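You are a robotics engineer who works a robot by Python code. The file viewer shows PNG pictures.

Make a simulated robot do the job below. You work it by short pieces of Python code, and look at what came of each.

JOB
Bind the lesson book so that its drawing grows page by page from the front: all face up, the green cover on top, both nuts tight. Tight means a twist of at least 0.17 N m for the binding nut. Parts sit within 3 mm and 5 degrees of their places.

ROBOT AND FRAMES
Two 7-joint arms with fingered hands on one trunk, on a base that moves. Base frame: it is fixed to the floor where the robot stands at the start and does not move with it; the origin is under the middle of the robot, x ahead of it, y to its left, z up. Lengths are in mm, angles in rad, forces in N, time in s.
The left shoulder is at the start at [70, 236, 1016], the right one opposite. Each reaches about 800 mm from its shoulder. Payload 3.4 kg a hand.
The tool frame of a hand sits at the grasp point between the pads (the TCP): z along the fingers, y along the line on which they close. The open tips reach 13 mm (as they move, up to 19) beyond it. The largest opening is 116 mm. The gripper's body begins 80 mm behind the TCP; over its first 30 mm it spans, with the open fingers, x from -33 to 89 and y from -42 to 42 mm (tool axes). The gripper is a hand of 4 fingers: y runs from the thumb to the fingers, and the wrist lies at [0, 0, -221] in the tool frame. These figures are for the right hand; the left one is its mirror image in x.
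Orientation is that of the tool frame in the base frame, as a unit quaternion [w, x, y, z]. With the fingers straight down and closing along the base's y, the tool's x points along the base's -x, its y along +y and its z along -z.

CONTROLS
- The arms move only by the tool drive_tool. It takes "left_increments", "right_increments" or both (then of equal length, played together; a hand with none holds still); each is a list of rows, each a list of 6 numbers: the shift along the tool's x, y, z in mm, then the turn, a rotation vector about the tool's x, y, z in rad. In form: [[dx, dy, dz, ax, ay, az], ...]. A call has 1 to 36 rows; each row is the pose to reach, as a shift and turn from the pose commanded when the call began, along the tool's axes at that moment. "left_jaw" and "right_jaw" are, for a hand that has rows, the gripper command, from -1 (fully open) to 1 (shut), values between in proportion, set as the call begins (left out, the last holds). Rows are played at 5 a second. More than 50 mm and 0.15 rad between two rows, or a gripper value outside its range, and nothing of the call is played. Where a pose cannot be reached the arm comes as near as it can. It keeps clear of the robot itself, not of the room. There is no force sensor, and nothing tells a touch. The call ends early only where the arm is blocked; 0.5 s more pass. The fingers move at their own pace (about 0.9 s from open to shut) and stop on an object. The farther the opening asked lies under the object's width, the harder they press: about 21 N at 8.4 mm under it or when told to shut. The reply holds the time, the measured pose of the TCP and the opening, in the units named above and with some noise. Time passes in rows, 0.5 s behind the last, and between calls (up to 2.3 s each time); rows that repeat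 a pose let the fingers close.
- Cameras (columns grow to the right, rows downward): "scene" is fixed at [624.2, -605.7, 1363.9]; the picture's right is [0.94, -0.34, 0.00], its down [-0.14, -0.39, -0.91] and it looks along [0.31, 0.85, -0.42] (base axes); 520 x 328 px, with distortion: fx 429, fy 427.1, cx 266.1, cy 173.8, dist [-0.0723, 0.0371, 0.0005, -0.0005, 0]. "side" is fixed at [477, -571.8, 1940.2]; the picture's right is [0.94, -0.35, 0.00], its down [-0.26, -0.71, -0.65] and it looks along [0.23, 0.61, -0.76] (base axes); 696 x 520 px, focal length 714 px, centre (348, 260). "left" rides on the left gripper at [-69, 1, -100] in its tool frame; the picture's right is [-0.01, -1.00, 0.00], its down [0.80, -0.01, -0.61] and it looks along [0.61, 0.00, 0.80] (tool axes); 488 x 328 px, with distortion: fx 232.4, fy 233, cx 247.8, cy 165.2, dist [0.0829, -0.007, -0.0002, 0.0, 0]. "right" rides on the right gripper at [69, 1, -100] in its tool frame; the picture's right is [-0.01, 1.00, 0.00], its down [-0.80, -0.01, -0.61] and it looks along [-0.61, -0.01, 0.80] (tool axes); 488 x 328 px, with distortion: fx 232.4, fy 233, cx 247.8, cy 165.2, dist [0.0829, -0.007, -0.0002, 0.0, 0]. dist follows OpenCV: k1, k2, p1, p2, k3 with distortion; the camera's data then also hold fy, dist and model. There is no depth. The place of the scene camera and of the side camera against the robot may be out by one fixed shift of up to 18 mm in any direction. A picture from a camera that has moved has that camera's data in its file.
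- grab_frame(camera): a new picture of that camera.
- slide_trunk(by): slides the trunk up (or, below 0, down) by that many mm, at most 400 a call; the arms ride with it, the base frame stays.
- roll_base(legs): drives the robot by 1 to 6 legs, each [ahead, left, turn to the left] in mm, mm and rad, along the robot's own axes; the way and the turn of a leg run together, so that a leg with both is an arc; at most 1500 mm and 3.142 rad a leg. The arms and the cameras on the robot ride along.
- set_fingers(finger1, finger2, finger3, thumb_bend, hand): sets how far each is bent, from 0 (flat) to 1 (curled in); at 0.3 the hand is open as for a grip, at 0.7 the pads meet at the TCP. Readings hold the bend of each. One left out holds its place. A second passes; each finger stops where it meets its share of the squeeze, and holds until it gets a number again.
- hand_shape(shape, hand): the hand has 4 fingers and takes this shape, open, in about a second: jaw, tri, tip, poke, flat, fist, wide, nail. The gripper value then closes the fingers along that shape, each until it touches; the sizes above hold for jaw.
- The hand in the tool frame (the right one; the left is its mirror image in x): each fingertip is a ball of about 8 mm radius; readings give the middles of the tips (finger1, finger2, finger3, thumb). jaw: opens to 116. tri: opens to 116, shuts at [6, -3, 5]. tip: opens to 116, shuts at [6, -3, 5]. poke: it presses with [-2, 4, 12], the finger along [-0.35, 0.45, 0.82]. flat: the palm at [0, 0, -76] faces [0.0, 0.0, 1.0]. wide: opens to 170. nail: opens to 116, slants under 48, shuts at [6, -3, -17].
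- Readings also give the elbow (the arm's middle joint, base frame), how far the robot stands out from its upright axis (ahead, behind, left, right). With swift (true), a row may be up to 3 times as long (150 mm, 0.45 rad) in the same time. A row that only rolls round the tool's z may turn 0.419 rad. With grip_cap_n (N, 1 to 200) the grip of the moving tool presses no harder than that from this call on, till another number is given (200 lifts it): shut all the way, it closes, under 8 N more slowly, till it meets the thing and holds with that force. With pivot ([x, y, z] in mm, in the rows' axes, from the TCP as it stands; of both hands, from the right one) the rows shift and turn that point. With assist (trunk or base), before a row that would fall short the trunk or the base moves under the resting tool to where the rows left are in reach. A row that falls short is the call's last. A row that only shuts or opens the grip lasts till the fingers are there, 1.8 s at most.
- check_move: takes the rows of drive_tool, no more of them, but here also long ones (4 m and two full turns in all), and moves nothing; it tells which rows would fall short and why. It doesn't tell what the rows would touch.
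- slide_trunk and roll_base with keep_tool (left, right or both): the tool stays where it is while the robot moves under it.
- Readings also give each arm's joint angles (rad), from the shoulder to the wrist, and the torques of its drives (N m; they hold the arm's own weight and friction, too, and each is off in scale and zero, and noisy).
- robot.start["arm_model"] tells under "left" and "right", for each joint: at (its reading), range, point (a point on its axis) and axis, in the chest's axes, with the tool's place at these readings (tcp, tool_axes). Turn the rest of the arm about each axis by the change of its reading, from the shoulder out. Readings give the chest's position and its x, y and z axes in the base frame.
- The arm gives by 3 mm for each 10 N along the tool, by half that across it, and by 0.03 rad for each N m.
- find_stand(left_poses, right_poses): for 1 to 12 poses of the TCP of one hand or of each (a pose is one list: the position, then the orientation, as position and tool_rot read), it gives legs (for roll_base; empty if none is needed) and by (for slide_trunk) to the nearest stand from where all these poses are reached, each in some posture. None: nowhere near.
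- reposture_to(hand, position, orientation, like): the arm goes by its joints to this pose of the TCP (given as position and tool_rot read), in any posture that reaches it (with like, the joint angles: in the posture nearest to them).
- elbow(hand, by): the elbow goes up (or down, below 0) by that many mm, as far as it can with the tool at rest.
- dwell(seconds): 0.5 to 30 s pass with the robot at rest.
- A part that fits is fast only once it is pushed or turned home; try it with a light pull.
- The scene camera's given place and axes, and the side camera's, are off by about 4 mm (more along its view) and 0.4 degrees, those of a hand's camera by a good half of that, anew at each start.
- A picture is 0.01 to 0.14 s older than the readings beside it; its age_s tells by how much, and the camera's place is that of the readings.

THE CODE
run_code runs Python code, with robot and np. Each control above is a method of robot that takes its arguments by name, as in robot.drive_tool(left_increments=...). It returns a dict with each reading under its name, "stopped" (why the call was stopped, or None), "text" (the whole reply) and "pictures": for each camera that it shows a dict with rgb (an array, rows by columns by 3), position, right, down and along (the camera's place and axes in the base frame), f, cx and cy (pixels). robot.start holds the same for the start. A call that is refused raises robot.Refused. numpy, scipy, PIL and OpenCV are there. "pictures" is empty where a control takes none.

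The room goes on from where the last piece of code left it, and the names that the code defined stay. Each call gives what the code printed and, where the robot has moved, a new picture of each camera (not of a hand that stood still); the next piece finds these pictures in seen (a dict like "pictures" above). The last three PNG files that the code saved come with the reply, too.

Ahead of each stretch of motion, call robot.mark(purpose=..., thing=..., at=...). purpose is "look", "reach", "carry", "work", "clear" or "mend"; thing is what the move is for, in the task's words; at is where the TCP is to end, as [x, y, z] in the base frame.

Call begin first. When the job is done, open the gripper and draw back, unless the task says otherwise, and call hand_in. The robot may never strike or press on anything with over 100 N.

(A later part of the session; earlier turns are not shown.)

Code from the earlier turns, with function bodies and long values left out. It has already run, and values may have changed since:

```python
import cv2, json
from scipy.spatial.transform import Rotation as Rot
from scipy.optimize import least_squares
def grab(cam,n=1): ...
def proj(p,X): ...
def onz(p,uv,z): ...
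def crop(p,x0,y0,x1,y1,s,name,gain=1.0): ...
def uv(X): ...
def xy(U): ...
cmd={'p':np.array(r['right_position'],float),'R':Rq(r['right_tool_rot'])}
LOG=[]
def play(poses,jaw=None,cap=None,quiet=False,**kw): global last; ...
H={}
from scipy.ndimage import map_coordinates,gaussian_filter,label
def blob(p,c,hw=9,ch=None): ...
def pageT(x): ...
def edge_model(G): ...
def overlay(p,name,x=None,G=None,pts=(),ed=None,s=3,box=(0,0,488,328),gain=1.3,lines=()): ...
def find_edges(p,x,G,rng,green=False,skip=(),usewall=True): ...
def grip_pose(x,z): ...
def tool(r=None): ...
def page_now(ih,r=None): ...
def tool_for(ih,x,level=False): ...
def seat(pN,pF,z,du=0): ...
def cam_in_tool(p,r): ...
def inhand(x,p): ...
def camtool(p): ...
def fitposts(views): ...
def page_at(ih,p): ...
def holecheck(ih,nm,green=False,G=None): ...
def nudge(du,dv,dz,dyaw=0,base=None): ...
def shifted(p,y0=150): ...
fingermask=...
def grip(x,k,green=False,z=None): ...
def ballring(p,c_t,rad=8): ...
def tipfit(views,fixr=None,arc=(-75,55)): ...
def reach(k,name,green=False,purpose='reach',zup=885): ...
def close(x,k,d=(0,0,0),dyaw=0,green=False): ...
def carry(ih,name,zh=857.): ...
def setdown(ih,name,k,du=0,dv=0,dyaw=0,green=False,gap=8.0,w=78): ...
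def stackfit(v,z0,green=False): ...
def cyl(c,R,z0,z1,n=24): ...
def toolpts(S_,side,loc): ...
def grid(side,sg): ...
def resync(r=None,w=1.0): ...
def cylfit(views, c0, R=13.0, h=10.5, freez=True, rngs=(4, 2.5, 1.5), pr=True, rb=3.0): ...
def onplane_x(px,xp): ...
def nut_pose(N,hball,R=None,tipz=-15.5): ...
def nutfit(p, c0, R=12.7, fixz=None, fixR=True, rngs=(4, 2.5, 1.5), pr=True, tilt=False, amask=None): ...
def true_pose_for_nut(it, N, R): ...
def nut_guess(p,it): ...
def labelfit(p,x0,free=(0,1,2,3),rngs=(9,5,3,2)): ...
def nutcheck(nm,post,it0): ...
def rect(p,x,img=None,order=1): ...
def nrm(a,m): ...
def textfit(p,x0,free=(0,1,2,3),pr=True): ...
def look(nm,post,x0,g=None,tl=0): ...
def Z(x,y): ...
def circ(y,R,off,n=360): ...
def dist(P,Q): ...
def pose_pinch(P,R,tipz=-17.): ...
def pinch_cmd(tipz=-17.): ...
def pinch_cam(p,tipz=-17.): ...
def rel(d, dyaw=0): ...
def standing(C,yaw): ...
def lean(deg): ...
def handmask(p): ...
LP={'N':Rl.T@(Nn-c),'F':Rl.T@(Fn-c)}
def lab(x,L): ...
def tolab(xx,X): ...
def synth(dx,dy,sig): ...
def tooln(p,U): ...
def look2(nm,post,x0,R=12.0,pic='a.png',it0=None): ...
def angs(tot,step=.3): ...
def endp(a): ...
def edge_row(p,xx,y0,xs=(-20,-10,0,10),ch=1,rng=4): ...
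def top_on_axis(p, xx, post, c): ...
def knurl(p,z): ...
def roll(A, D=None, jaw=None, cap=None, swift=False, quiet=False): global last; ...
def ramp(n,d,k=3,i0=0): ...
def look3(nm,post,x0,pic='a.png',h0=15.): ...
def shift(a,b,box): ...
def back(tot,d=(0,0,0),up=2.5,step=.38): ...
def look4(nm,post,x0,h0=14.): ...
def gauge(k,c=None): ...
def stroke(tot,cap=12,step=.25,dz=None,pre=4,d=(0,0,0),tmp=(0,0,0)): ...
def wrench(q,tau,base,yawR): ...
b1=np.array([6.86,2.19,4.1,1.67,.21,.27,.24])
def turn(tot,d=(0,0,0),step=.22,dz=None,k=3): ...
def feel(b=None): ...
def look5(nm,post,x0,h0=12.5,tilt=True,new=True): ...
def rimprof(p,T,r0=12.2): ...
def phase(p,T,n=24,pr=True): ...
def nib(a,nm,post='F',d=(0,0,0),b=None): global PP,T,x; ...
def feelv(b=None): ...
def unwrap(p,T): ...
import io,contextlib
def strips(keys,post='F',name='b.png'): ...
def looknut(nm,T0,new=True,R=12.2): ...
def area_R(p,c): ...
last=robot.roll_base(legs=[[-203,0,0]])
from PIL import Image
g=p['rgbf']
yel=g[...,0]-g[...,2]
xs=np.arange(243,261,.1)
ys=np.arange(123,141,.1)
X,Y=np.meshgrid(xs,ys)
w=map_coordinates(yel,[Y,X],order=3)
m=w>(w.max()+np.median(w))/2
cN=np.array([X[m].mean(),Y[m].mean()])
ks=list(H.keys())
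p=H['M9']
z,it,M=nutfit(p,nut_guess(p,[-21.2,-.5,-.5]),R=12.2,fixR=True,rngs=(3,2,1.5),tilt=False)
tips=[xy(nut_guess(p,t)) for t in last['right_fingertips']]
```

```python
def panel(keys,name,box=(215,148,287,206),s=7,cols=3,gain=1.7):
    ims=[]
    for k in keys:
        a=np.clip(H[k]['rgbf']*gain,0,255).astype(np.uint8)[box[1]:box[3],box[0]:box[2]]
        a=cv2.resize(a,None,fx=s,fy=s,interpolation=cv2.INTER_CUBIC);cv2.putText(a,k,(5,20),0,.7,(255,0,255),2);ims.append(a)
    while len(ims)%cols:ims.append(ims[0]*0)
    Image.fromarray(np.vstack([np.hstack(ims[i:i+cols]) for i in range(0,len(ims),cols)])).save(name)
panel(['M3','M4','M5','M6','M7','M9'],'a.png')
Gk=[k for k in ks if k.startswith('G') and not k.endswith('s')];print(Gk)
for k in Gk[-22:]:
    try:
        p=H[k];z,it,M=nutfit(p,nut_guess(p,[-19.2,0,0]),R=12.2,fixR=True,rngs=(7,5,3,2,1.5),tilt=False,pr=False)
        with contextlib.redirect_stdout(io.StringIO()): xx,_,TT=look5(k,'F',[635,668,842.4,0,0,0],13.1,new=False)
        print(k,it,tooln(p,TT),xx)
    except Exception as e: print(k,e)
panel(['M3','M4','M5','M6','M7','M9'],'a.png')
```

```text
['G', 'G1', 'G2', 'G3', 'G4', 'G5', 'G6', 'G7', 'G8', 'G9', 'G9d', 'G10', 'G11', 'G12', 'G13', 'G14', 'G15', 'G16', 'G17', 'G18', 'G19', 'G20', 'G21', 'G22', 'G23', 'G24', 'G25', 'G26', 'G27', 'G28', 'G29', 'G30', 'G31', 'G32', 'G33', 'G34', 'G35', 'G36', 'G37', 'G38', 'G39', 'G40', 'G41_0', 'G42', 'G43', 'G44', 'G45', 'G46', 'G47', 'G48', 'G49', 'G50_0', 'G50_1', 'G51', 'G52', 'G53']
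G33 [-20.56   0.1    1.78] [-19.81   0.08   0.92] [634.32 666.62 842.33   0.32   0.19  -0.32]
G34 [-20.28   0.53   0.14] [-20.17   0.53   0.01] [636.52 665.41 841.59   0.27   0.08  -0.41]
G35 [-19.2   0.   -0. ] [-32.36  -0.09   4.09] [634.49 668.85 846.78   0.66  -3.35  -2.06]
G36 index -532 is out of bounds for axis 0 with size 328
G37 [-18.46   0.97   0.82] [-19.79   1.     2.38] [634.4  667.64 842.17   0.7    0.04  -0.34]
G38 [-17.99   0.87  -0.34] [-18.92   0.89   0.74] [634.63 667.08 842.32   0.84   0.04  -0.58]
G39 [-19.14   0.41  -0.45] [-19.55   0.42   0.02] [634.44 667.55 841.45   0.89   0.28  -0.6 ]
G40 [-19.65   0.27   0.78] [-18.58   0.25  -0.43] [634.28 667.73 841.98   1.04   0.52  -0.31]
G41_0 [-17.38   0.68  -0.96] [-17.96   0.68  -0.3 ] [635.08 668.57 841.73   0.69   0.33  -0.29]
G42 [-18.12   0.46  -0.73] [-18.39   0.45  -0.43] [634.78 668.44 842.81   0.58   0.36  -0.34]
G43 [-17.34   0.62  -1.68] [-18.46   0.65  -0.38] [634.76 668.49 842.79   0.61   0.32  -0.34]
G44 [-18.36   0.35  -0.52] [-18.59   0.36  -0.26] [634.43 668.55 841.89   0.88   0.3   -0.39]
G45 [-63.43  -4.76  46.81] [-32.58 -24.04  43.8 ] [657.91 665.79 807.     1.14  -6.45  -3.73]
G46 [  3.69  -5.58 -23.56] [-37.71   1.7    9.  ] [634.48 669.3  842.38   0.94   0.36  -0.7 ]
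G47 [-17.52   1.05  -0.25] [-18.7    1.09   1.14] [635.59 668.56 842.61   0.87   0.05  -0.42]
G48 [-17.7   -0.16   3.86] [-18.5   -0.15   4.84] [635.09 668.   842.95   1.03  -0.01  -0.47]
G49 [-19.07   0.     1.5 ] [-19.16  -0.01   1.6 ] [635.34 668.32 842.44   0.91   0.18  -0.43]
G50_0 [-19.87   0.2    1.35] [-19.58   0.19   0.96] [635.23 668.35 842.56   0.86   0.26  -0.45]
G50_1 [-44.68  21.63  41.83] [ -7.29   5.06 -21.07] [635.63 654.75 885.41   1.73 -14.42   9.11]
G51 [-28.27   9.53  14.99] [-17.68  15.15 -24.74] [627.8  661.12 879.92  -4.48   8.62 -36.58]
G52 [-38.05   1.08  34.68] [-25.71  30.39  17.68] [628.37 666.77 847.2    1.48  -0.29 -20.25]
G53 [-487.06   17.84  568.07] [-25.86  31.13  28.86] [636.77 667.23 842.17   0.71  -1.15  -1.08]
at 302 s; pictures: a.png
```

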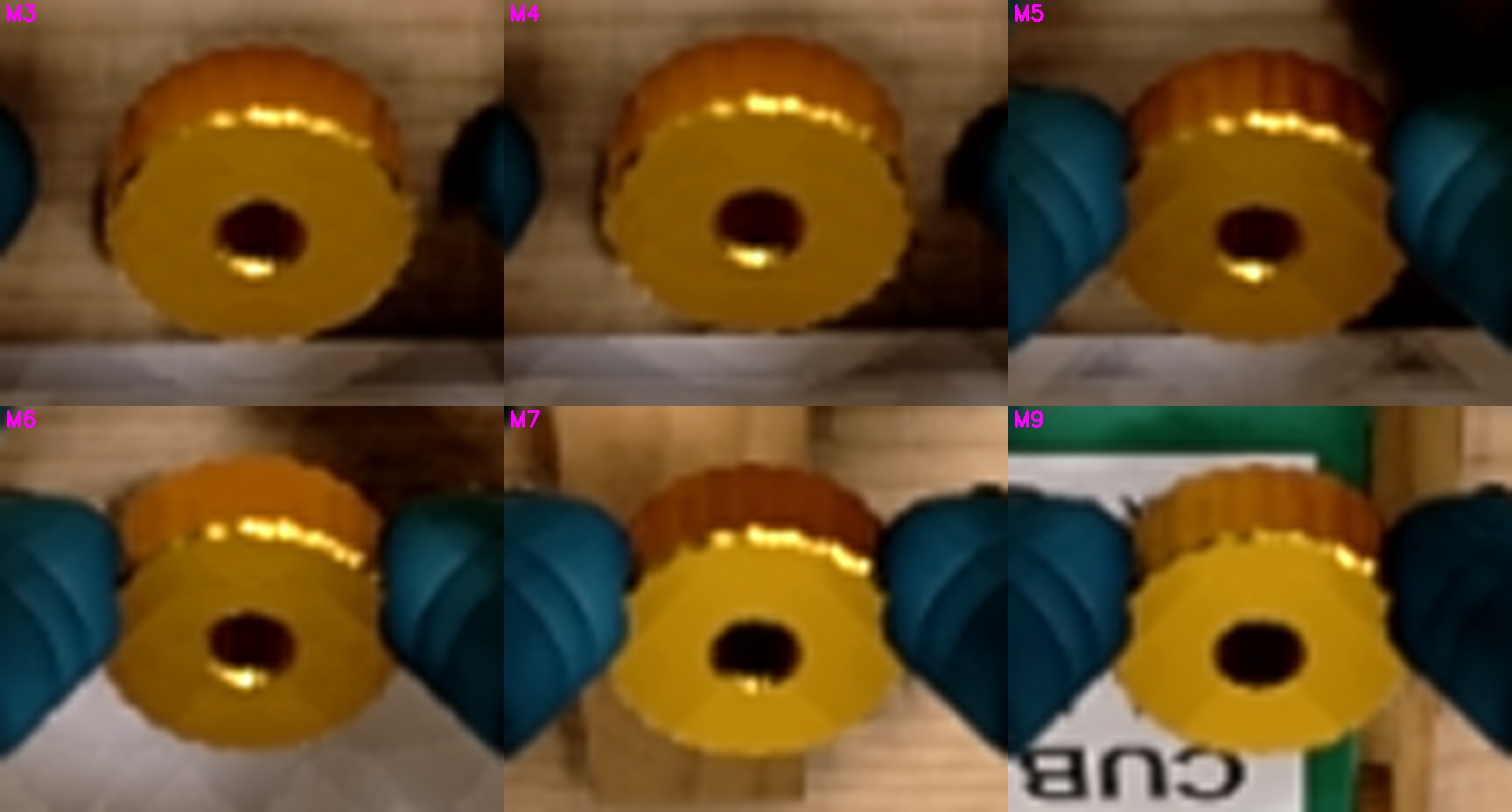

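```python
panel(['G33','G34','G49','G44','G48','M9'],'a.png')
def extent(k):
    p=H[k];g=p['rgbf'];c=blob(p,(251,181),10,ch=1)[0]
    ys=np.arange(-35,25,.05);y=(g[...,0]-g[...,2]);pr=np.mean([map_coordinates(y,[c[1]+ys,c[0]+dx+0*ys],order=3) for dx in(-3,-2,-1,0,1,2,3)],0)
    d=np.gradient(gaussian_filter(pr,6));a=ys[(ys<-20)][d[ys<-20].argmax()];b=ys[ys>9][d[ys>9].argmin()]
    return c.round(2),round(a,2),round(b,2),round(b-a,2)
for k in ['G33','G34','G38','G44','G48','G49','M3','M5','M6','M7','M8','M9']: print(k,extent(k))
```

```text
G33 (array([251.78, 180.61]), np.float64(-20.0), np.float64(13.7), np.float64(33.7))
G34 (array([252.68, 181.85]), np.float64(-20.0), np.float64(14.2), np.float64(34.2))
G38 (array([253.2 , 179.91]), np.float64(-20.0), np.float64(14.45), np.float64(34.45))
G44 (array([252.47, 180.39]), np.float64(-20.0), np.float64(14.7), np.float64(34.7))
G48 (array([251.21, 174.8 ]), np.float64(-20.0), np.float64(14.1), np.float64(34.1))
G49 (array([251.96, 179.04]), np.float64(-20.0), np.float64(14.15), np.float64(34.15))
M3 (array([252.04, 180.67]), np.float64(-26.25), np.float64(15.45), np.float64(41.7))
M5 (array([250.42, 181.05]), np.float64(-26.4), np.float64(15.35), np.float64(41.75))
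M6 (array([250.67, 181.3 ]), np.float64(-26.6), np.float64(15.2), np.float64(41.8))
M7 (array([250.57, 182.51]), np.float64(-27.1), np.float64(14.8), np.float64(41.9))
M8 (array([250.48, 182.93]), np.float64(-27.05), np.float64(14.15), np.float64(41.2))
M9 (array([250.47, 182.93]), np.float64(-26.9), np.float64(14.1), np.float64(41.0))
at 302 s; pictures: a.png
```

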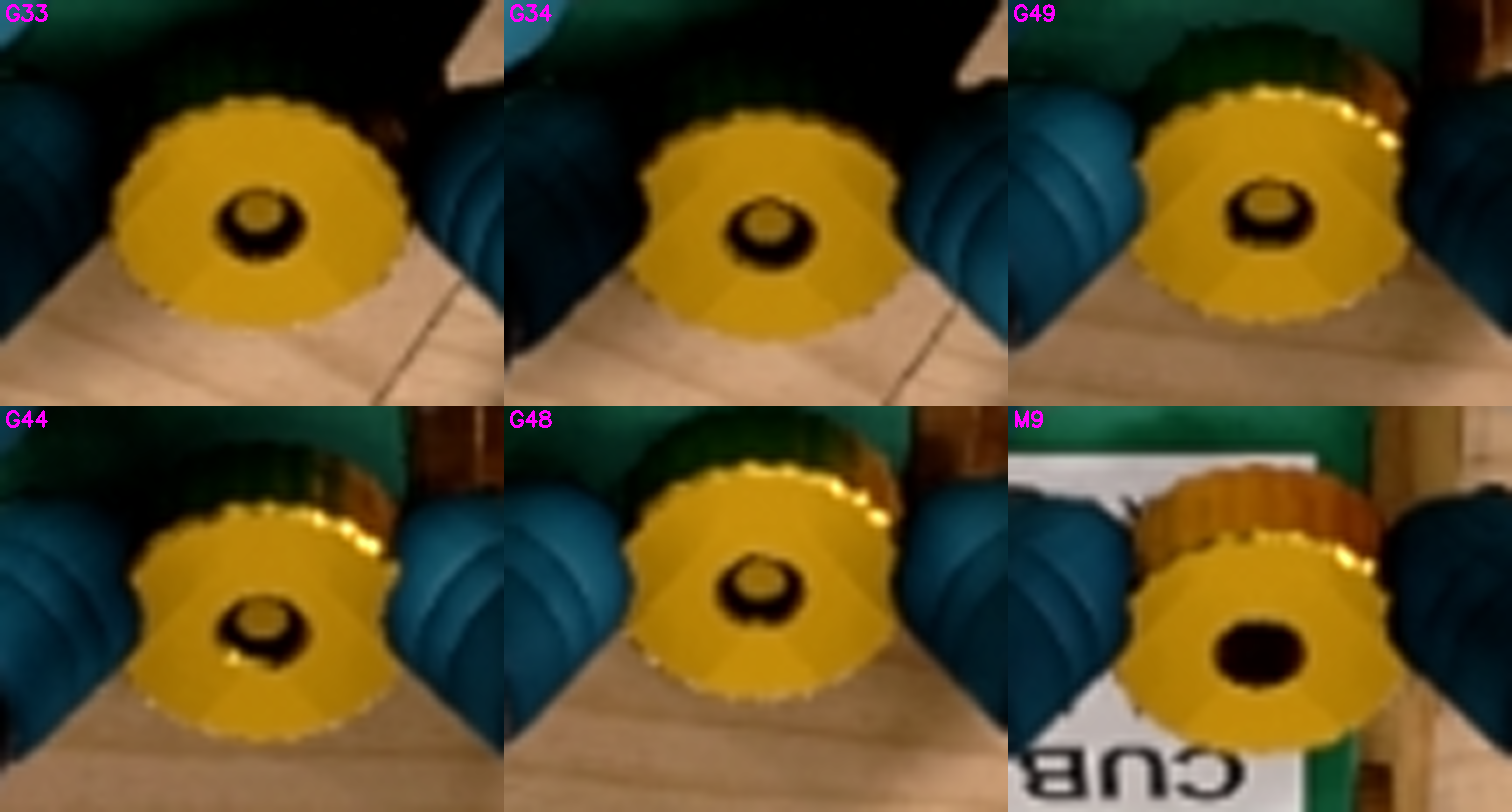

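```python
for l in LOG[-7:]: print(l[2]['time_s'],uv(l[2]['right_position']),l[2]['right_fingertips'])
def edges(p,z,rng=2.0):
    # z: centre in tool-like world uvz(3), tilt u,v (deg), R, hk
    im=gaussian_filter(p['rgbf'],(.3,.3,0));fm=fingermask(p);out=[]
    def model(z,kind,a):
        rad={'t':z[5],'l':z[5],'b':z[7]}[kind];L=np.c_[rad*np.cos(a),rad*np.sin(a),0*a-(z[6] if kind=='l' else 0)]@Rot.from_rotvec(np.radians([z[3],z[4],0])).as_matrix().T
        return xy(z[:3]+L)
    for kind,a in (('t',np.radians(np.arange(5,176,3.))),('l',np.radians(np.arange(205,336,3.))),('b',np.radians(np.arange(0,360,15.))),('t',np.radians(np.arange(200,262,3.)))):
        P=proj(p,model(z,kind,a));T=proj(p,model(z,kind,a+.02))-P;n=np.c_[T[:,1],-T[:,0]];n/=np.linalg.norm(n,axis=1)[:,None]
        c0=proj(p,xy(z[:3]-[0,0,z[6] if kind=='l' else 0]))[0];n*=np.sign(((P-c0)*n).sum(1))[:,None];o=[]
        for ai,q,ni in zip(a,P,n):
            s=np.arange(-rng-1,rng+1.01,.1);qq=q+s[:,None]*ni
            if fm[qq[:,1].round().astype(int),qq[:,0].round().astype(int)].any():continue
            prof=np.array([map_coordinates(im[...,c]**1.0,[qq[:,1],qq[:,0]],order=3) for c in range(3)])
            d=np.linalg.norm(np.gradient(prof,.1,axis=1),axis=0);j=10+d[10:-10].argmax()
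            if 10<j<len(s)-11 and d[j]>5:o.append(np.r_[ai,qq[j],ni])
        if o:out.append((kind,np.array(o)))
    return out,model
def fit2(p,z0,free):
    z=np.array(z0,float)
    for rng in (2.5,1.5,1.2):
        obs,model=edges(p,z,rng)
        def f(y):
            zz=z.copy();zz[free]=y
            return np.concatenate([((proj(p,model(zz,k,o[:,0]))-o[:,1:3])*o[:,3:]).sum(1) for k,o in obs])
        s=least_squares(f,z[free],loss='cauchy',f_scale=.3);z[free]=s.x
    return z,np.median(abs(s.fun)),[(k,len(o)) for k,o in obs],obs
for k in ['M3','M4','M5','M6','M7','M8','M9']:
    p=H[k];c=blob(p,(251,181),10,ch=1)[0];zt=nut_guess(p,[-20,0,0])[2];c0=uv(onz(p,c[None],zt)[0])
    for free in ([0,1,2,6,7],[0,1,2,3,4,7],[0,1,2,3,4,6,7]):
        z,res,n,obs=fit2(p,np.r_[c0,0,0,12.2,10,3.4],free);print(k,tooln(p,z[:3]),z[2:],round(res,2),n)
```

```text
284.6 [ 708.96 1047.46  818.6 ] [[19.2, 25.8, 5.2], [-17.9, 25.5, 4.9], [-19.4, -25.7, 5.4], [18.2, -25.5, 5.3]]
286.1 [ 708.93 1047.32  816.7 ] [[19.2, 4.5, 1.3], [-18.9, 3.9, 0.1], [-19.5, -7.0, 1.0], [18.0, -6.4, 2.7]]
288.7 [ 710.27 1063.48  814.  ] [[19.4, 26.0, 4.6], [-18.9, 26.1, 4.6], [-19.3, -25.8, 4.4], [18.0, -25.5, 5.5]]
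289.5 [ 709.67 1065.94  813.7 ] [[19.4, 26.0, 4.6], [-18.9, 26.1, 4.6], [-19.3, -25.8, 4.4], [18.2, -26.7, 5.4]]
291.0 [ 709.9  1065.96  814.1 ] [[19.8, 8.4, 4.9], [-18.9, 19.2, 4.9], [-19.0, -19.9, 4.2], [18.7, -7.7, 5.5]]
293.1 [ 710.51 1061.39  834.6 ] [[19.6, 5.0, 2.7], [-19.1, 17.7, 3.6], [-19.6, -18.5, 4.1], [18.8, -5.2, 2.4]]
295.6 [624.73 797.66 894.5 ] [[19.6, 5.0, 2.7], [-19.1, 17.7, 3.6], [-19.1, -16.9, 4.2], [18.8, -5.2, 2.4]]
M3 [-18.54   0.22  -1.89] [815.91   0.     0.    12.2    8.72   3.32] 0.2 [('t', 51), ('l', 44), ('b', 23), ('t', 9)]
M3 [-20.73   0.18  -0.03] [814.05  -1.69   1.04  12.2   10.     3.82] 0.2 [('t', 52), ('l', 44), ('b', 22), ('t', 18)]
M3 [-21.17   0.23   0.43] [813.59  -1.39   0.68  12.2   10.24   3.83] 0.21 [('t', 52), ('l', 44), ('b', 20), ('t', 18)]
M4 [-16.81  -0.25  -2.57] [816.32   0.     0.    12.2    8.47   3.36] 0.21 [('t', 53), ('l', 43), ('b', 24), ('t', 13)]
M4 [-19.82  -0.54   1.  ] [812.75   4.54   4.69  12.2   10.     3.09] 0.29 [('t', 52), ('l', 44), ('b', 20), ('t', 19)]
M4 [-17.79  -0.37  -1.32] [815.07   2.23   1.89  12.2    8.84   3.19] 0.2 [('t', 51), ('l', 43), ('b', 21), ('t', 17)]
M5 [-19.19  -0.62  -1.49] [815.04   0.     0.    12.2    8.74   3.3 ] 0.13 [('t', 42), ('l', 36), ('b', 24), ('t', 11)]
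M5 [-21.94  -0.54   1.58] [811.98   2.2   -0.55  12.2   10.     3.35] 0.22 [('t', 44), ('l', 38), ('b', 24), ('t', 11)]
M5 [-19.16  -0.66  -1.5 ] [815.05   0.09   0.74  12.2    8.71   3.28] 0.12 [('t', 41), ('l', 36), ('b', 24), ('t', 11)]
M6 [-19.53  -0.6   -1.19] [836.62   0.     0.    12.2    8.88   3.32] 0.16 [('t', 49), ('l', 32), ('b', 22), ('t', 11)]
M6 [-21.8   -0.4    1.19] [834.24   0.82  -1.6   12.2   10.     3.42] 0.21 [('t', 50), ('l', 34), ('b', 24), ('t', 9)]
M6 [-19.1   -0.56  -1.72] [837.15  -0.81  -0.43  12.2    8.72   3.32] 0.15 [('t', 48), ('l', 32), ('b', 23), ('t', 11)]
M7 [-20.21  -0.54  -1.24] [895.73   0.     0.    12.2    8.81   3.29] 0.2 [('t', 50), ('l', 37), ('b', 22), ('t', 15)]
M7 [-22.49  -0.28   1.05] [893.44   0.32  -2.35  12.2   10.     3.7 ] 0.22 [('t', 49), ('l', 39), ('b', 24), ('t', 16)]
M7 [-19.06  -0.49  -2.67] [897.15  -1.61  -0.67  12.2    8.52   3.41] 0.2 [('t', 49), ('l', 36), ('b', 24), ('t', 13)]
M8 [-24.25  -0.54   2.68] [891.38   0.     0.    12.2   11.96   3.84] 0.27 [('t', 51), ('l', 37), ('b', 24), ('t', 10)]
M8 [-21.2   -0.35  -0.56] [894.63  -0.46  -3.24  12.2   10.     3.79] 0.36 [('t', 55), ('l', 35), ('b', 24), ('t', 14)]
M8 [-23.29  -0.4    1.83] [892.23   2.04  -3.56  12.2   11.63   3.83] 0.31 [('t', 54), ('l', 34), ('b', 24), ('t', 19)]
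M9 [-24.46  -0.58   2.89] [892.22   0.     0.    12.2   12.07   3.85] 0.29 [('t', 52), ('l', 37), ('b', 24), ('t', 10)]
M9 [-21.19  -0.38  -0.57] [895.68  -0.14  -3.62  12.2   10.     3.8 ] 0.36 [('t', 57), ('l', 33), ('b', 24), ('t', 13)]
M9 [-23.39  -0.45   1.91] [893.2    2.5   -3.73  12.2   11.86   3.81] 0.27 [('t', 54), ('l', 35), ('b', 24), ('t', 19)]
at 302 s; pictures: none, as the robot has not moved
```

```python
p=H['M9'];NT=np.array([-20.9,-.5,-.8]);N=uv(onz(p,cN[None],854.3)[0]);n0=nut_guess(p,NT);print(N,n0)
d=np.r_[N[:2]-n0[:2],-12.];print(d)
tgt=nudge(*d);robot.mark(purpose='carry',thing='binding nut',at=[float(v) for v in tgt[0]])
play([nudge(*(d*f)) for f in (.3,.7,1)])
p=H['M10']=grab('right',8);print(last['right_fingertips'],blob(p,(251,183),10,ch=1));crop(p,190,120,310,260,7,'a.png',1.7)
```

```text
[618.94 609.24 854.3 ] [620.14 618.93 895.91]
[ -1.21  -9.69 -12.  ]
t 303.6 stop None ["right joints allow a turn about the tool's z of: [3.316, -2.618]"] | uvz [621.91 589.31 883.1 ] err [ 0.17 -0.77 -0.42] rerr [-0.06  0.11  0.1 ] w 6.5 elbow [ 897.  461. 1129.]
    q [1.239, 1.196, -1.487, 2.405, 1.319, -1.506, -0.356] tau [6.53, 2.39, 3.99, 1.32, 0.28, 0.17, 0.21] chest z 1169.3
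[[19.6, 5.0, 2.7], [-19.1, 17.7, 3.6], [-19.1, -16.9, 4.2], [18.8, -5.2, 2.4]] (array([250.46, 182.97]), np.float64(5.538692560610566))
at 304 s; pictures: scene, right, side, a.png
```

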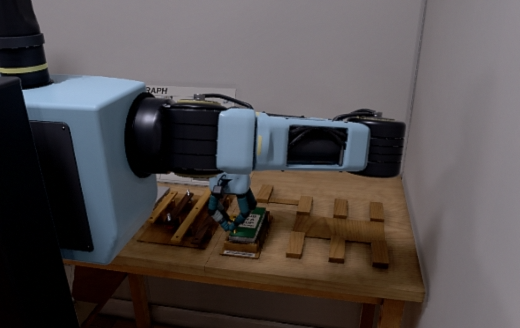

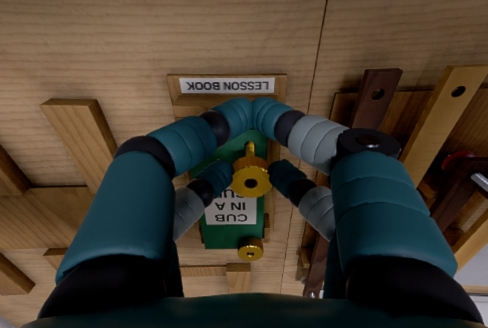

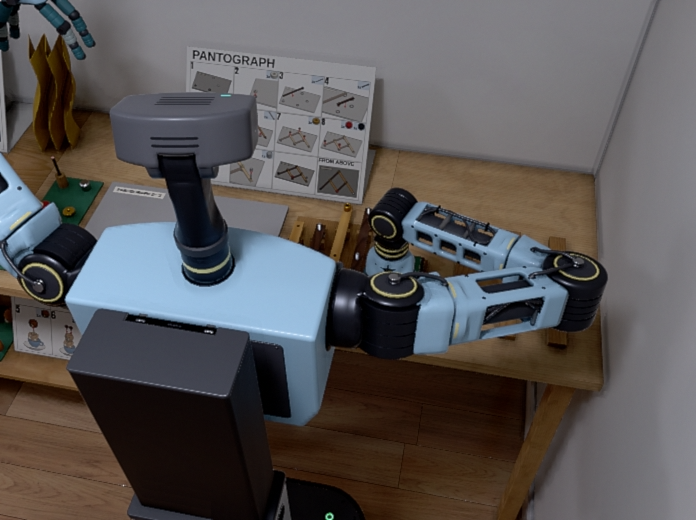

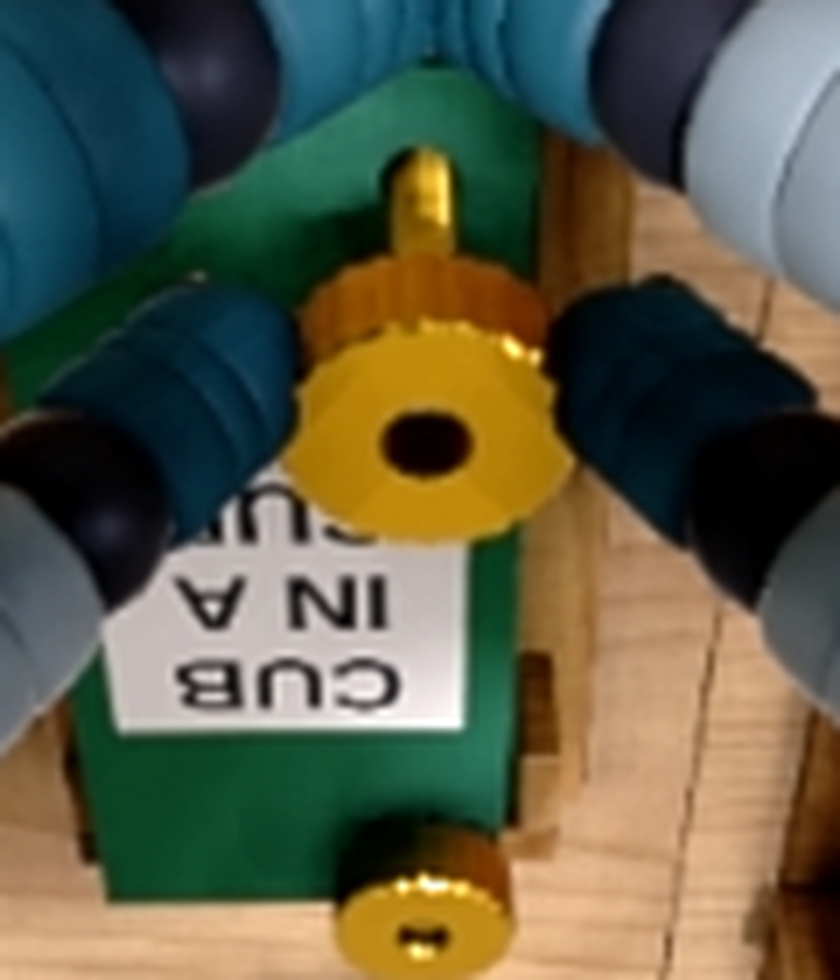

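```python
p=H['M10']
xx,PP=textfit(p,[636,667,842.5,.9,0,0]);print(PP)
for zc in (841.5,842.5,843.5):
    g0=uv(onz(p,np.array([[250.6,253.5]]),zc+13.1)[0])
    z,it,M=nutfit(p,g0,R=12.2,fixz=zc+13.1,fixR=False,rngs=(3,2,1.5),pr=False)
    B=uv(onz(p,np.array([[250.4,140.6]]),zc)[0])+[0,2.6,0]
    print(zc,'F',z[:4],'N foot',B,'sep',np.linalg.norm(z[:2]-B[:2]))
print('nut',nut_guess(p,NT))
c=blob(p,(251,183),10,ch=1)[0];c0=uv(onz(p,c[None],nut_guess(p,NT)[2])[0])
for free in ([0,1,2,6,7],[0,1,2,3,4,7]):
    z,res,n,obs=fit2(p,np.r_[c0,0,0,12.2,8.75,3.4],free);print(tooln(p,z[:3]),z,round(res,2),n)
a=np.linspace(0,2*np.pi,24);n0=nut_guess(p,NT)
pts=[xy([n0[0]+2.6*np.cos(t),n0[1]+2.6*np.sin(t),zz]) for t in a for zz in (842.5,854.1)]
overlay(p,'a.png',pts=pts,s=14,box=(225,130,280,175),gain=1.8)
g=p['rgbf'];print((g[146:154,243:258,0]).mean(0).round());print(g[136:146,249:253,0].mean(1).round())
```

```text
text fit [636.17 667.8  841.74   0.72   0.     0.  ] res 0.063 seen 0.50
{'N': array([619.7 , 610.33, 853.29]), 'F': array([618.52, 723.89, 853.29])}
841.5 F [617.76 724.14 854.6   12.69] N foot [618.64 609.11 841.5 ] sep 115.0311539792976
842.5 F [617.79 722.55 855.6   12.59] N foot [618.65 608.5  842.5 ] sep 114.05662133111551
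843.5 F [617.81 721.   856.6   12.48] N foot [618.67 607.89 843.5 ] sep 113.11480039611014
nut [618.98 608.43 884.16]
[-20.5   -0.59  -1.14] [619.08 608.03 884.5    0.     0.    12.2    9.2    3.8 ] 0.29 [('t', 50), ('l', 41), ('b', 24), ('t', 17)]
[-17.76  -0.52  -4.71] [619.05 605.3  888.06  -2.77  -5.06  12.2    8.75   3.66] 0.23 [('t', 51), ('l', 40), ('b', 24), ('t', 14)]
[  7.   4.  15.  49.  65.  68.  79.  98. 108. 125. 139.  65.  19.   9.   6.]
[ 22.  23.  23.  25.  35.  53.  79. 100. 120. 130.]
at 304 s; pictures: a.png
```

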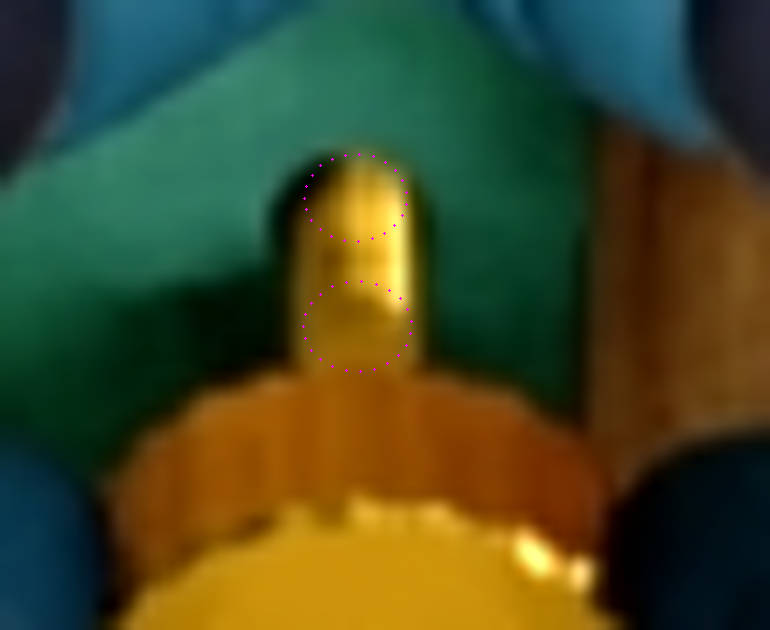

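```python
bN=np.array(last['right_joint torques'])
ps=[nudge(0,.4,dz) for dz in (-5,-11,-15,-17.5,-19.5,-21)]
robot.mark(purpose='carry',thing='binding nut',at=[float(v) for v in ps[-1][0]])
play(ps)
p=H['M11']=grab('right',8);print(last['right_fingertips'],blob(p,(251,183),10,ch=1));feel(bN);print(nut_guess(p,NT));crop(p,190,120,310,260,7,'a.png',1.7)
```

```text
t 305.4 stop None ["right joints allow a turn about the tool's z of: [3.316, -2.618]"] | uvz [620.89 590.2  860.3 ] err [-0.86 -0.28 -2.22] rerr [-0.21  0.06 -0.  ] w 6.5 elbow [ 899.  460. 1123.]
    q [1.192, 1.183, -1.52, 2.375, 1.253, -1.464, -0.361] tau [5.7, 2.75, 3.56, 1.31, 0.13, 0.26, 0.2] chest z 1169.3
[[19.6, 5.0, 2.7], [-19.1, 17.7, 3.6], [-19.1, -16.9, 4.2], [18.8, -5.2, 2.4]] (array([250.42, 183.07]), np.float64(5.626005626321456))
force, twist on nut [-0.18  0.9  -2.76  0.01]
[619.62 609.84 862.86]
at 306 s; pictures: scene, right, side, a.png
```

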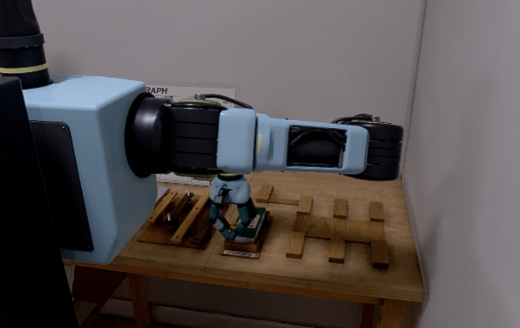

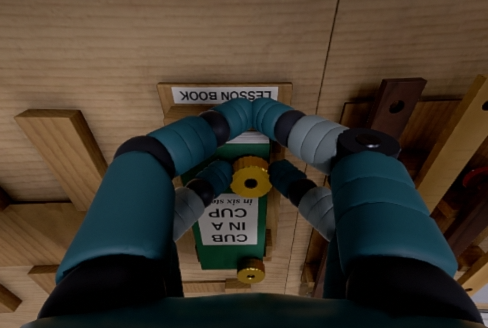

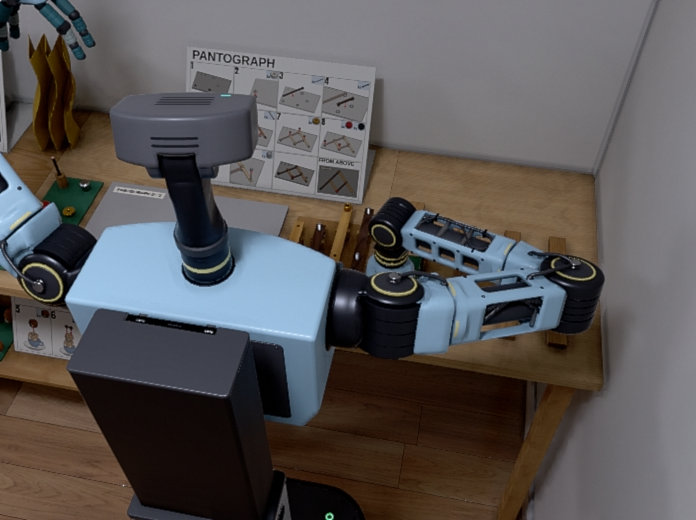

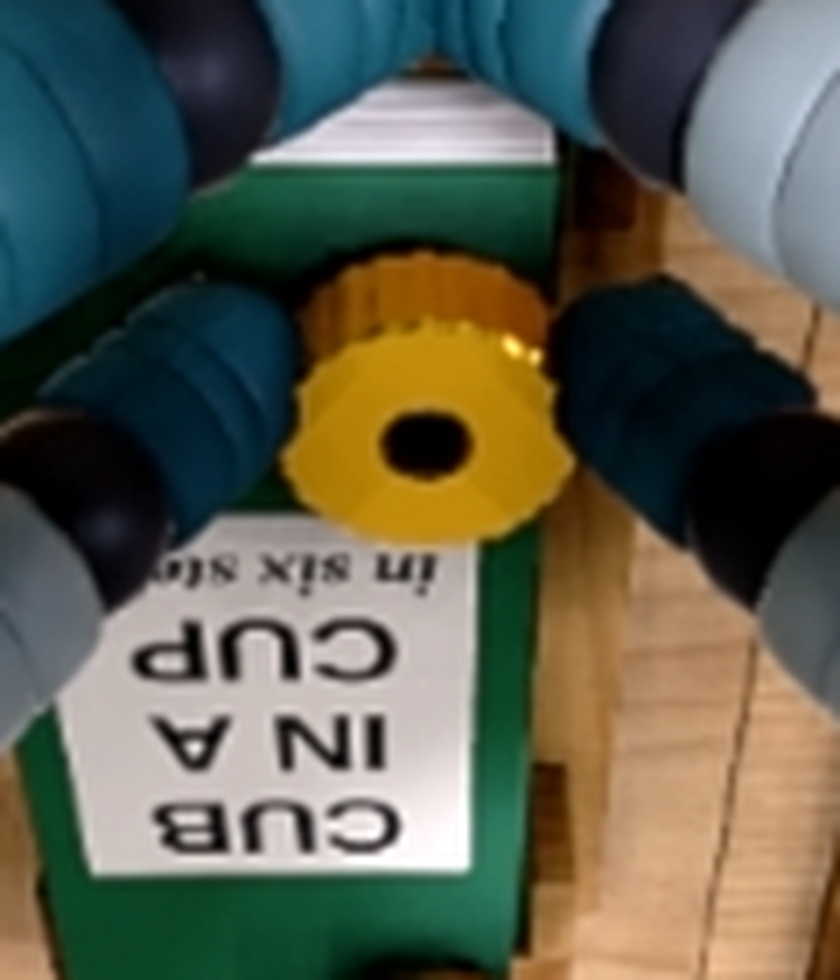

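```python
p=H['M11']
xx,PP=textfit(p,[636,667.8,842,.8,0,0]);print(PP)
xx2,PP2=textfit(p,xx,free=(0,1,2,3,4,5));print(PP2)
n0=nut_guess(p,NT);c_,Rl=pageT(xx);print('nut in page frame',Rl.T@(xy(n0)-c_),LP['N'])
print(top_on_axis(p,xx,'N',n0),top_on_axis(p,xx2,'N',n0))
```

```text
text fit [636.73 667.85 842.98   0.71   0.     0.  ] res 0.055 seen 0.80
{'N': array([620.25, 610.39, 854.53]), 'F': array([619.09, 723.95, 854.53])}
text fit [636.73 668.02 842.86   0.61   0.01  -0.49] res 0.055 seen 0.79
{'N': array([620.04, 610.58, 854.26]), 'F': array([619.08, 724.15, 854.26])}
nut in page frame [-17.84 -57.8   19.88] [-17.19 -57.26  11.55]
(np.float64(19.27747154987749), array([-0.65, -0.01])) (np.float64(19.340462374029272), array([-0.38, -0.01]))
at 306 s; pictures: none, as the robot has not moved
```

```python
x=xx;bN=np.array(last['right_joint torques'])
ps=[nudge(0.2,.2,dz) for dz in (-2,-3.5,-4.6)]
robot.mark(purpose='carry',thing='binding nut',at=[float(v) for v in ps[-1][0]])
play(ps)
def held(nm):
    global x
    p=H[nm]=grab('right',8);c=blob(p,(251,183),10,ch=1)[0]
    x,PP=textfit(p,np.r_[x[:4],0,0],pr=False);x2,_=textfit(p,x,free=(0,1,2,3,4,5))
    n0=uv(onz(p,c[None],nut_guess(p,NT)[2])[0]);c_,Rl=pageT(x2)
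    print('blob',c,'nut in page frame',Rl.T@(xy(n0)-c_),'on axis',top_on_axis(p,x2,'N',n0),last['right_fingertips']);crop(p,190,120,310,260,7,'a.png',1.7)
held('M12');feel(bN)
```

```text
t 306.5 stop None ["right joints allow a turn about the tool's z of: [3.316, -2.618]"] | uvz [621.41 590.88 857.9 ] err [-0.54  0.2  -0.02] rerr [-0.21  0.06 -0.  ] w 6.5 elbow [ 899.  462. 1123.]
    q [1.187, 1.178, -1.524, 2.37, 1.246, -1.461, -0.363] tau [6.03, 2.61, 3.24, 1.12, 0.03, 0.49, 0.17] chest z 1169.3
text fit [637.45 668.5  843.52   0.51   0.    -0.45] res 0.052 seen 0.81
blob [250.46 183.48] nut in page frame [-17.65 -57.02  17.66] on axis (np.float64(17.931755041344843), array([-0.45, -0.01])) [[19.6, 5.0, 2.7], [-19.1, 17.7, 3.6], [-19.1, -16.9, 4.2], [18.8, -5.2, 2.4]]
force, twist on nut [-0.83  0.98 -1.36  0.01]
at 307 s; pictures: scene, side, a.png
```

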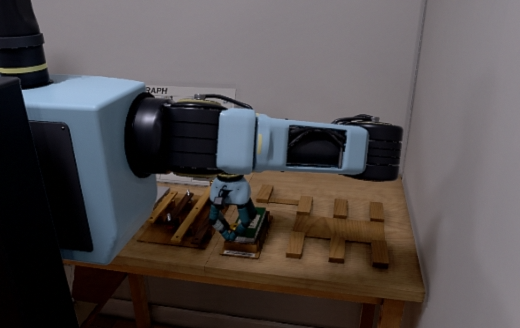

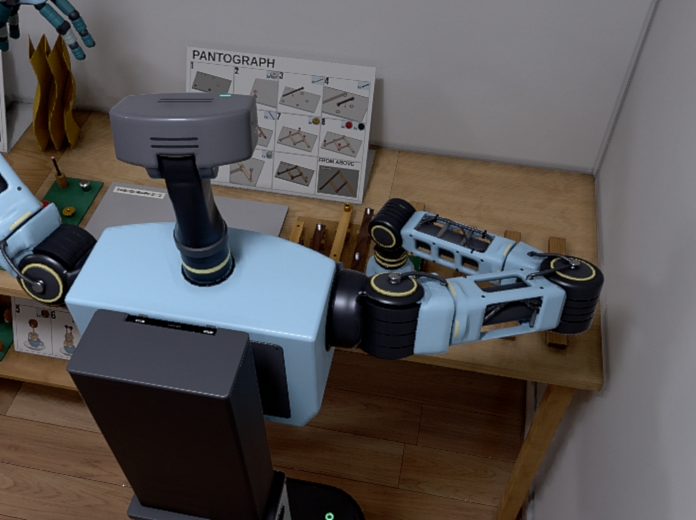

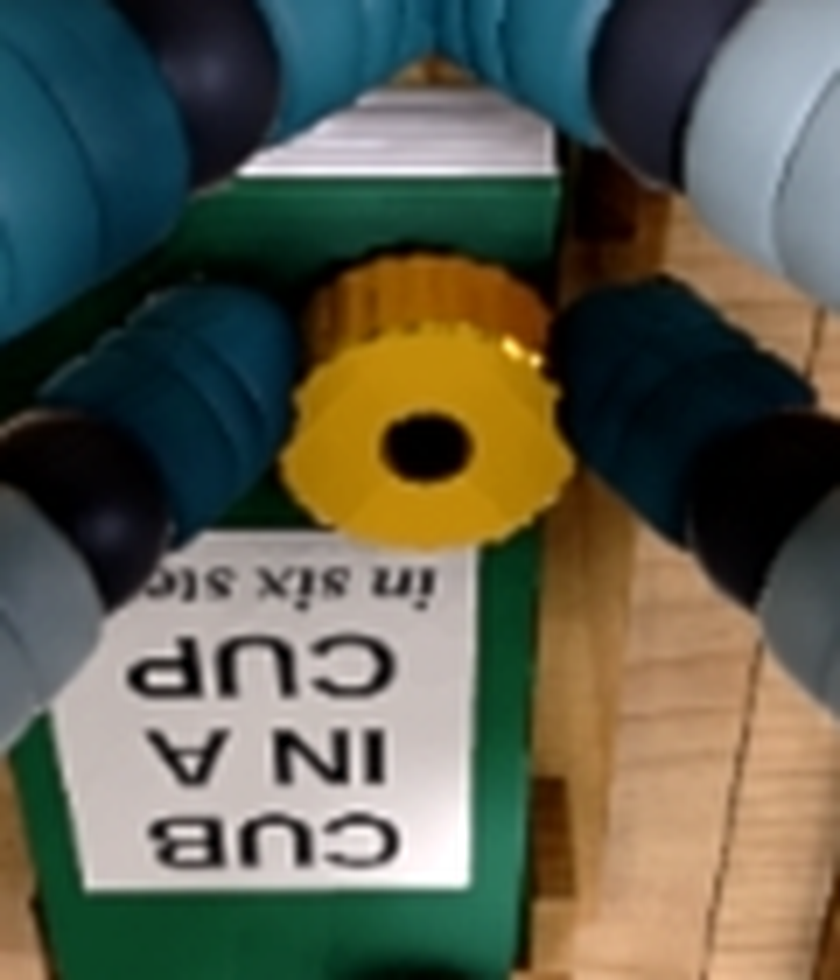

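```python
PIV0=np.array([-19.3,.5,0]);PIV=np.array([-20.8,-.3,0])
turn(3.14,step=.2,dz=-1.0)
H['N1']=p=grab('right',8);print(blob(p,(251,183),10,ch=1));crop(p,170,100,330,260,6,'a.png',1.7);print(nut_guess(p,NT))
```

```text
t 310.7 stop None ["right joints allow a turn about the tool's z of: [0.349, -5.585]"] | uvz [621.93 634.01 858.8 ] err [0.02 1.72 1.76] rerr [-0.06  0.11 -0.09] w 6.9 elbow [ 879.  470. 1098.]
    q [1.0, 1.082, -1.274, 2.211, 1.232, -1.548, 2.667] tau [4.73, 3.77, 1.98, 3.69, 1.35, -0.4, 0.26] chest z 1170.6
[[19.6, 5.0, 2.7], [-19.1, 17.7, 3.6], [-19.1, -16.9, 4.2], [18.8, -5.2, 2.4]]
(array([251.11, 184.16]), np.float64(5.495420862107573))
[622.12 615.45 858.74]
at 311 s; pictures: scene, right, side, a.png
```

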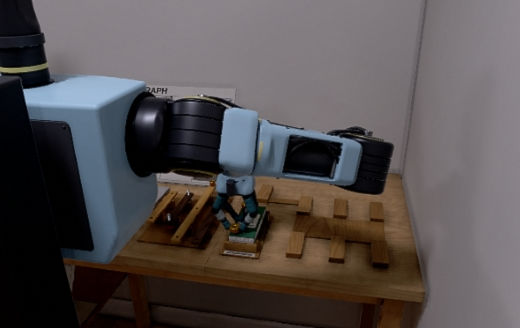

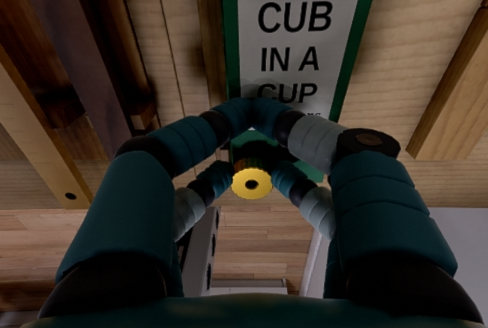

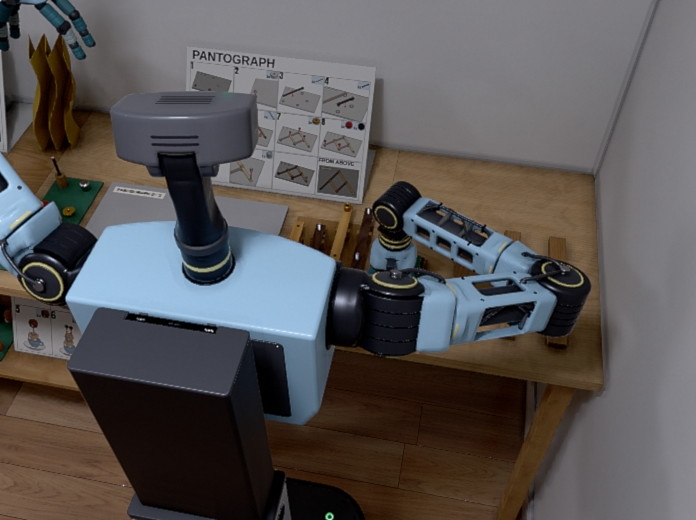

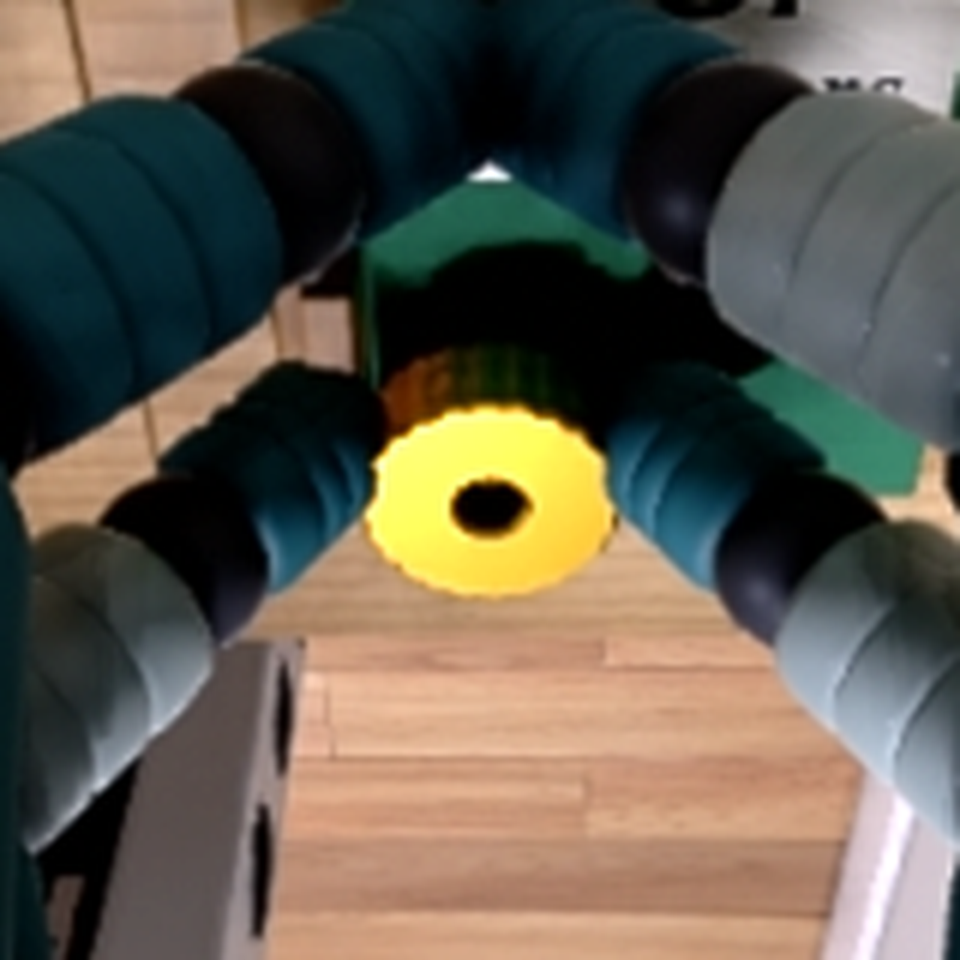

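```python
x_,PP,T=look5('N1','N',x,17,new=False)
p=H['N1'];z,it,M=nutfit(p,T,R=12.2,fixR=True,rngs=(3,2,1.5));c_,Rl=pageT(x_);print(Rl.T@(xy(z[:3])-c_))
feel(b1)
ps_=grab('scene',6);crop(ps_,205,180,285,265,10,'b.png',1.6)
```

```text
text fit [640.31 672.18 840.11   3.66  16.64  -3.49] res 0.089 seen 0.71
top over cover if on axis 18.56 lat [ 1.86 -0.1 ] R 11.05712470513071 | at h0: nut top in tool [-26.56   5.57  19.01] | pinch - nut top [-5.62  7.19 14.05]
nut [628.71 599.07 824.99  12.2    4.93  -0.     0.  ] res 0.06 [('t', 14), ('b', 4)] true tool axes [-37.46   5.99  32.88]
[-16.56 -73.37   7.16]
force, twist on nut [ 0.8  -6.78 -0.46 -0.03]
at 313 s; pictures: a.png, b.png
```

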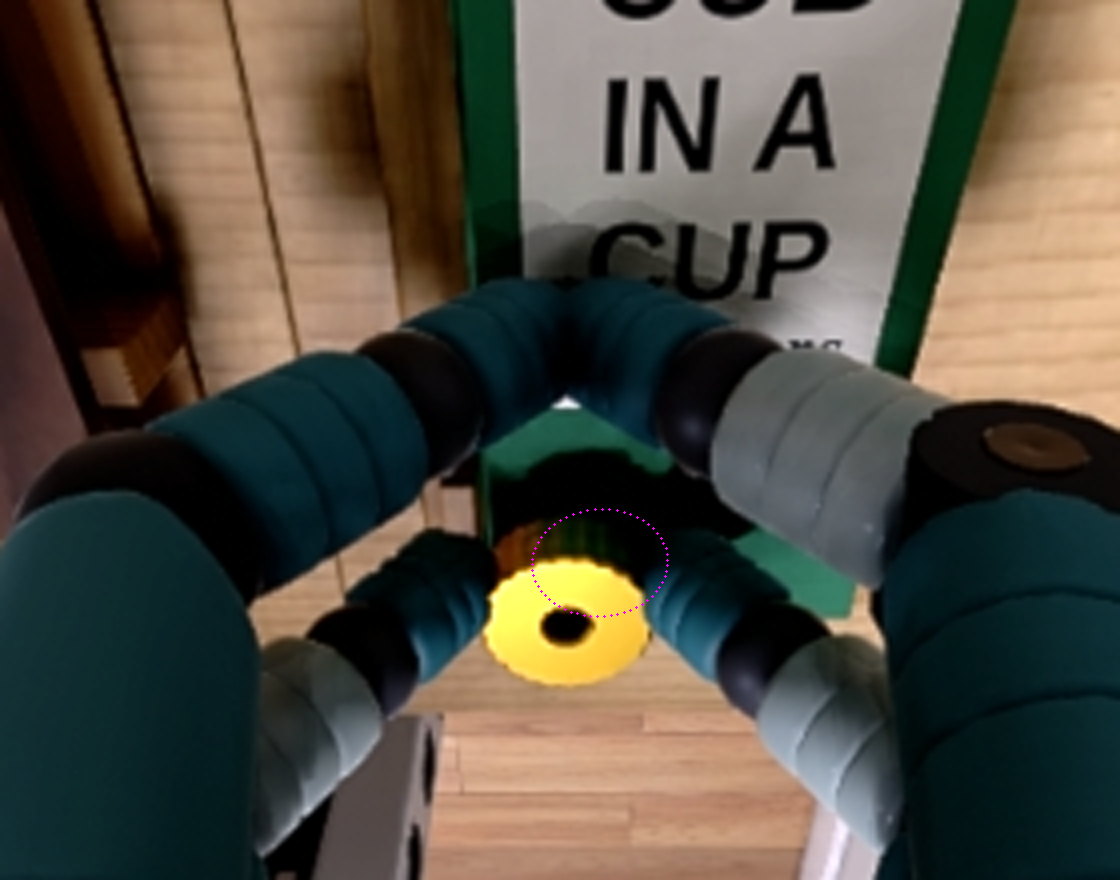

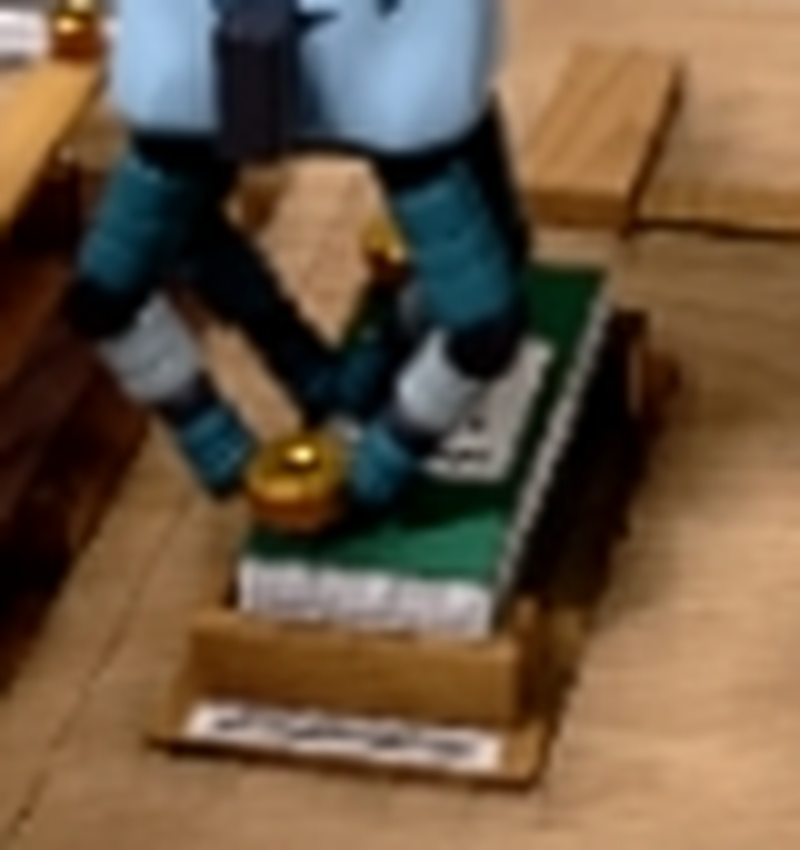

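```python
p=H['N1'];n0=nut_guess(p,NT)
best=[]
for dv in (-3,0,3):
  for dz in (-3,0):
    xx,_=textfit(p,[n0[0]+17.4,n0[1]+57.2+dv,n0[2]-17+dz+1.5,.6,0,0])
xx,_=textfit(p,xx,free=(0,1,2,3,4,5))
c_,Rl=pageT(xx);c=blob(p,(251,183),10,ch=1)[0];n0=uv(onz(p,c[None],n0[2])[0]);print(Rl.T@(xy(n0)-c_),top_on_axis(p,xx,'N',n0))
A=[np.clip(q['rgbf'][180:265,205:285]*1.6,0,255).astype(np.uint8) for q in (H['G53s'],ps_)]
Image.fromarray(np.hstack(A)).resize((1440,765),Image.LANCZOS).save('b.png')
```

```text
text fit [639.62 671.49 843.65   0.62   0.     0.  ] res 0.079 seen 0.66
text fit [639.62 671.49 843.65   0.62   0.     0.  ] res 0.079 seen 0.66
text fit [639.62 671.49 843.65   0.62   0.     0.  ] res 0.079 seen 0.66
text fit [639.62 671.49 843.66   0.62   0.     0.  ] res 0.079 seen 0.66
text fit [639.62 671.49 843.66   0.62   0.     0.  ] res 0.079 seen 0.66
text fit [639.62 671.49 843.66   0.62   0.     0.  ] res 0.079 seen 0.66
text fit [640.32 672.19 840.04   3.63  16.68  -3.66] res 0.089 seen 0.71
[-19.2  -48.81  35.6 ] (np.float64(30.574658616845426), array([-2.78,  0.26]))
at 313 s; pictures: b.png
```

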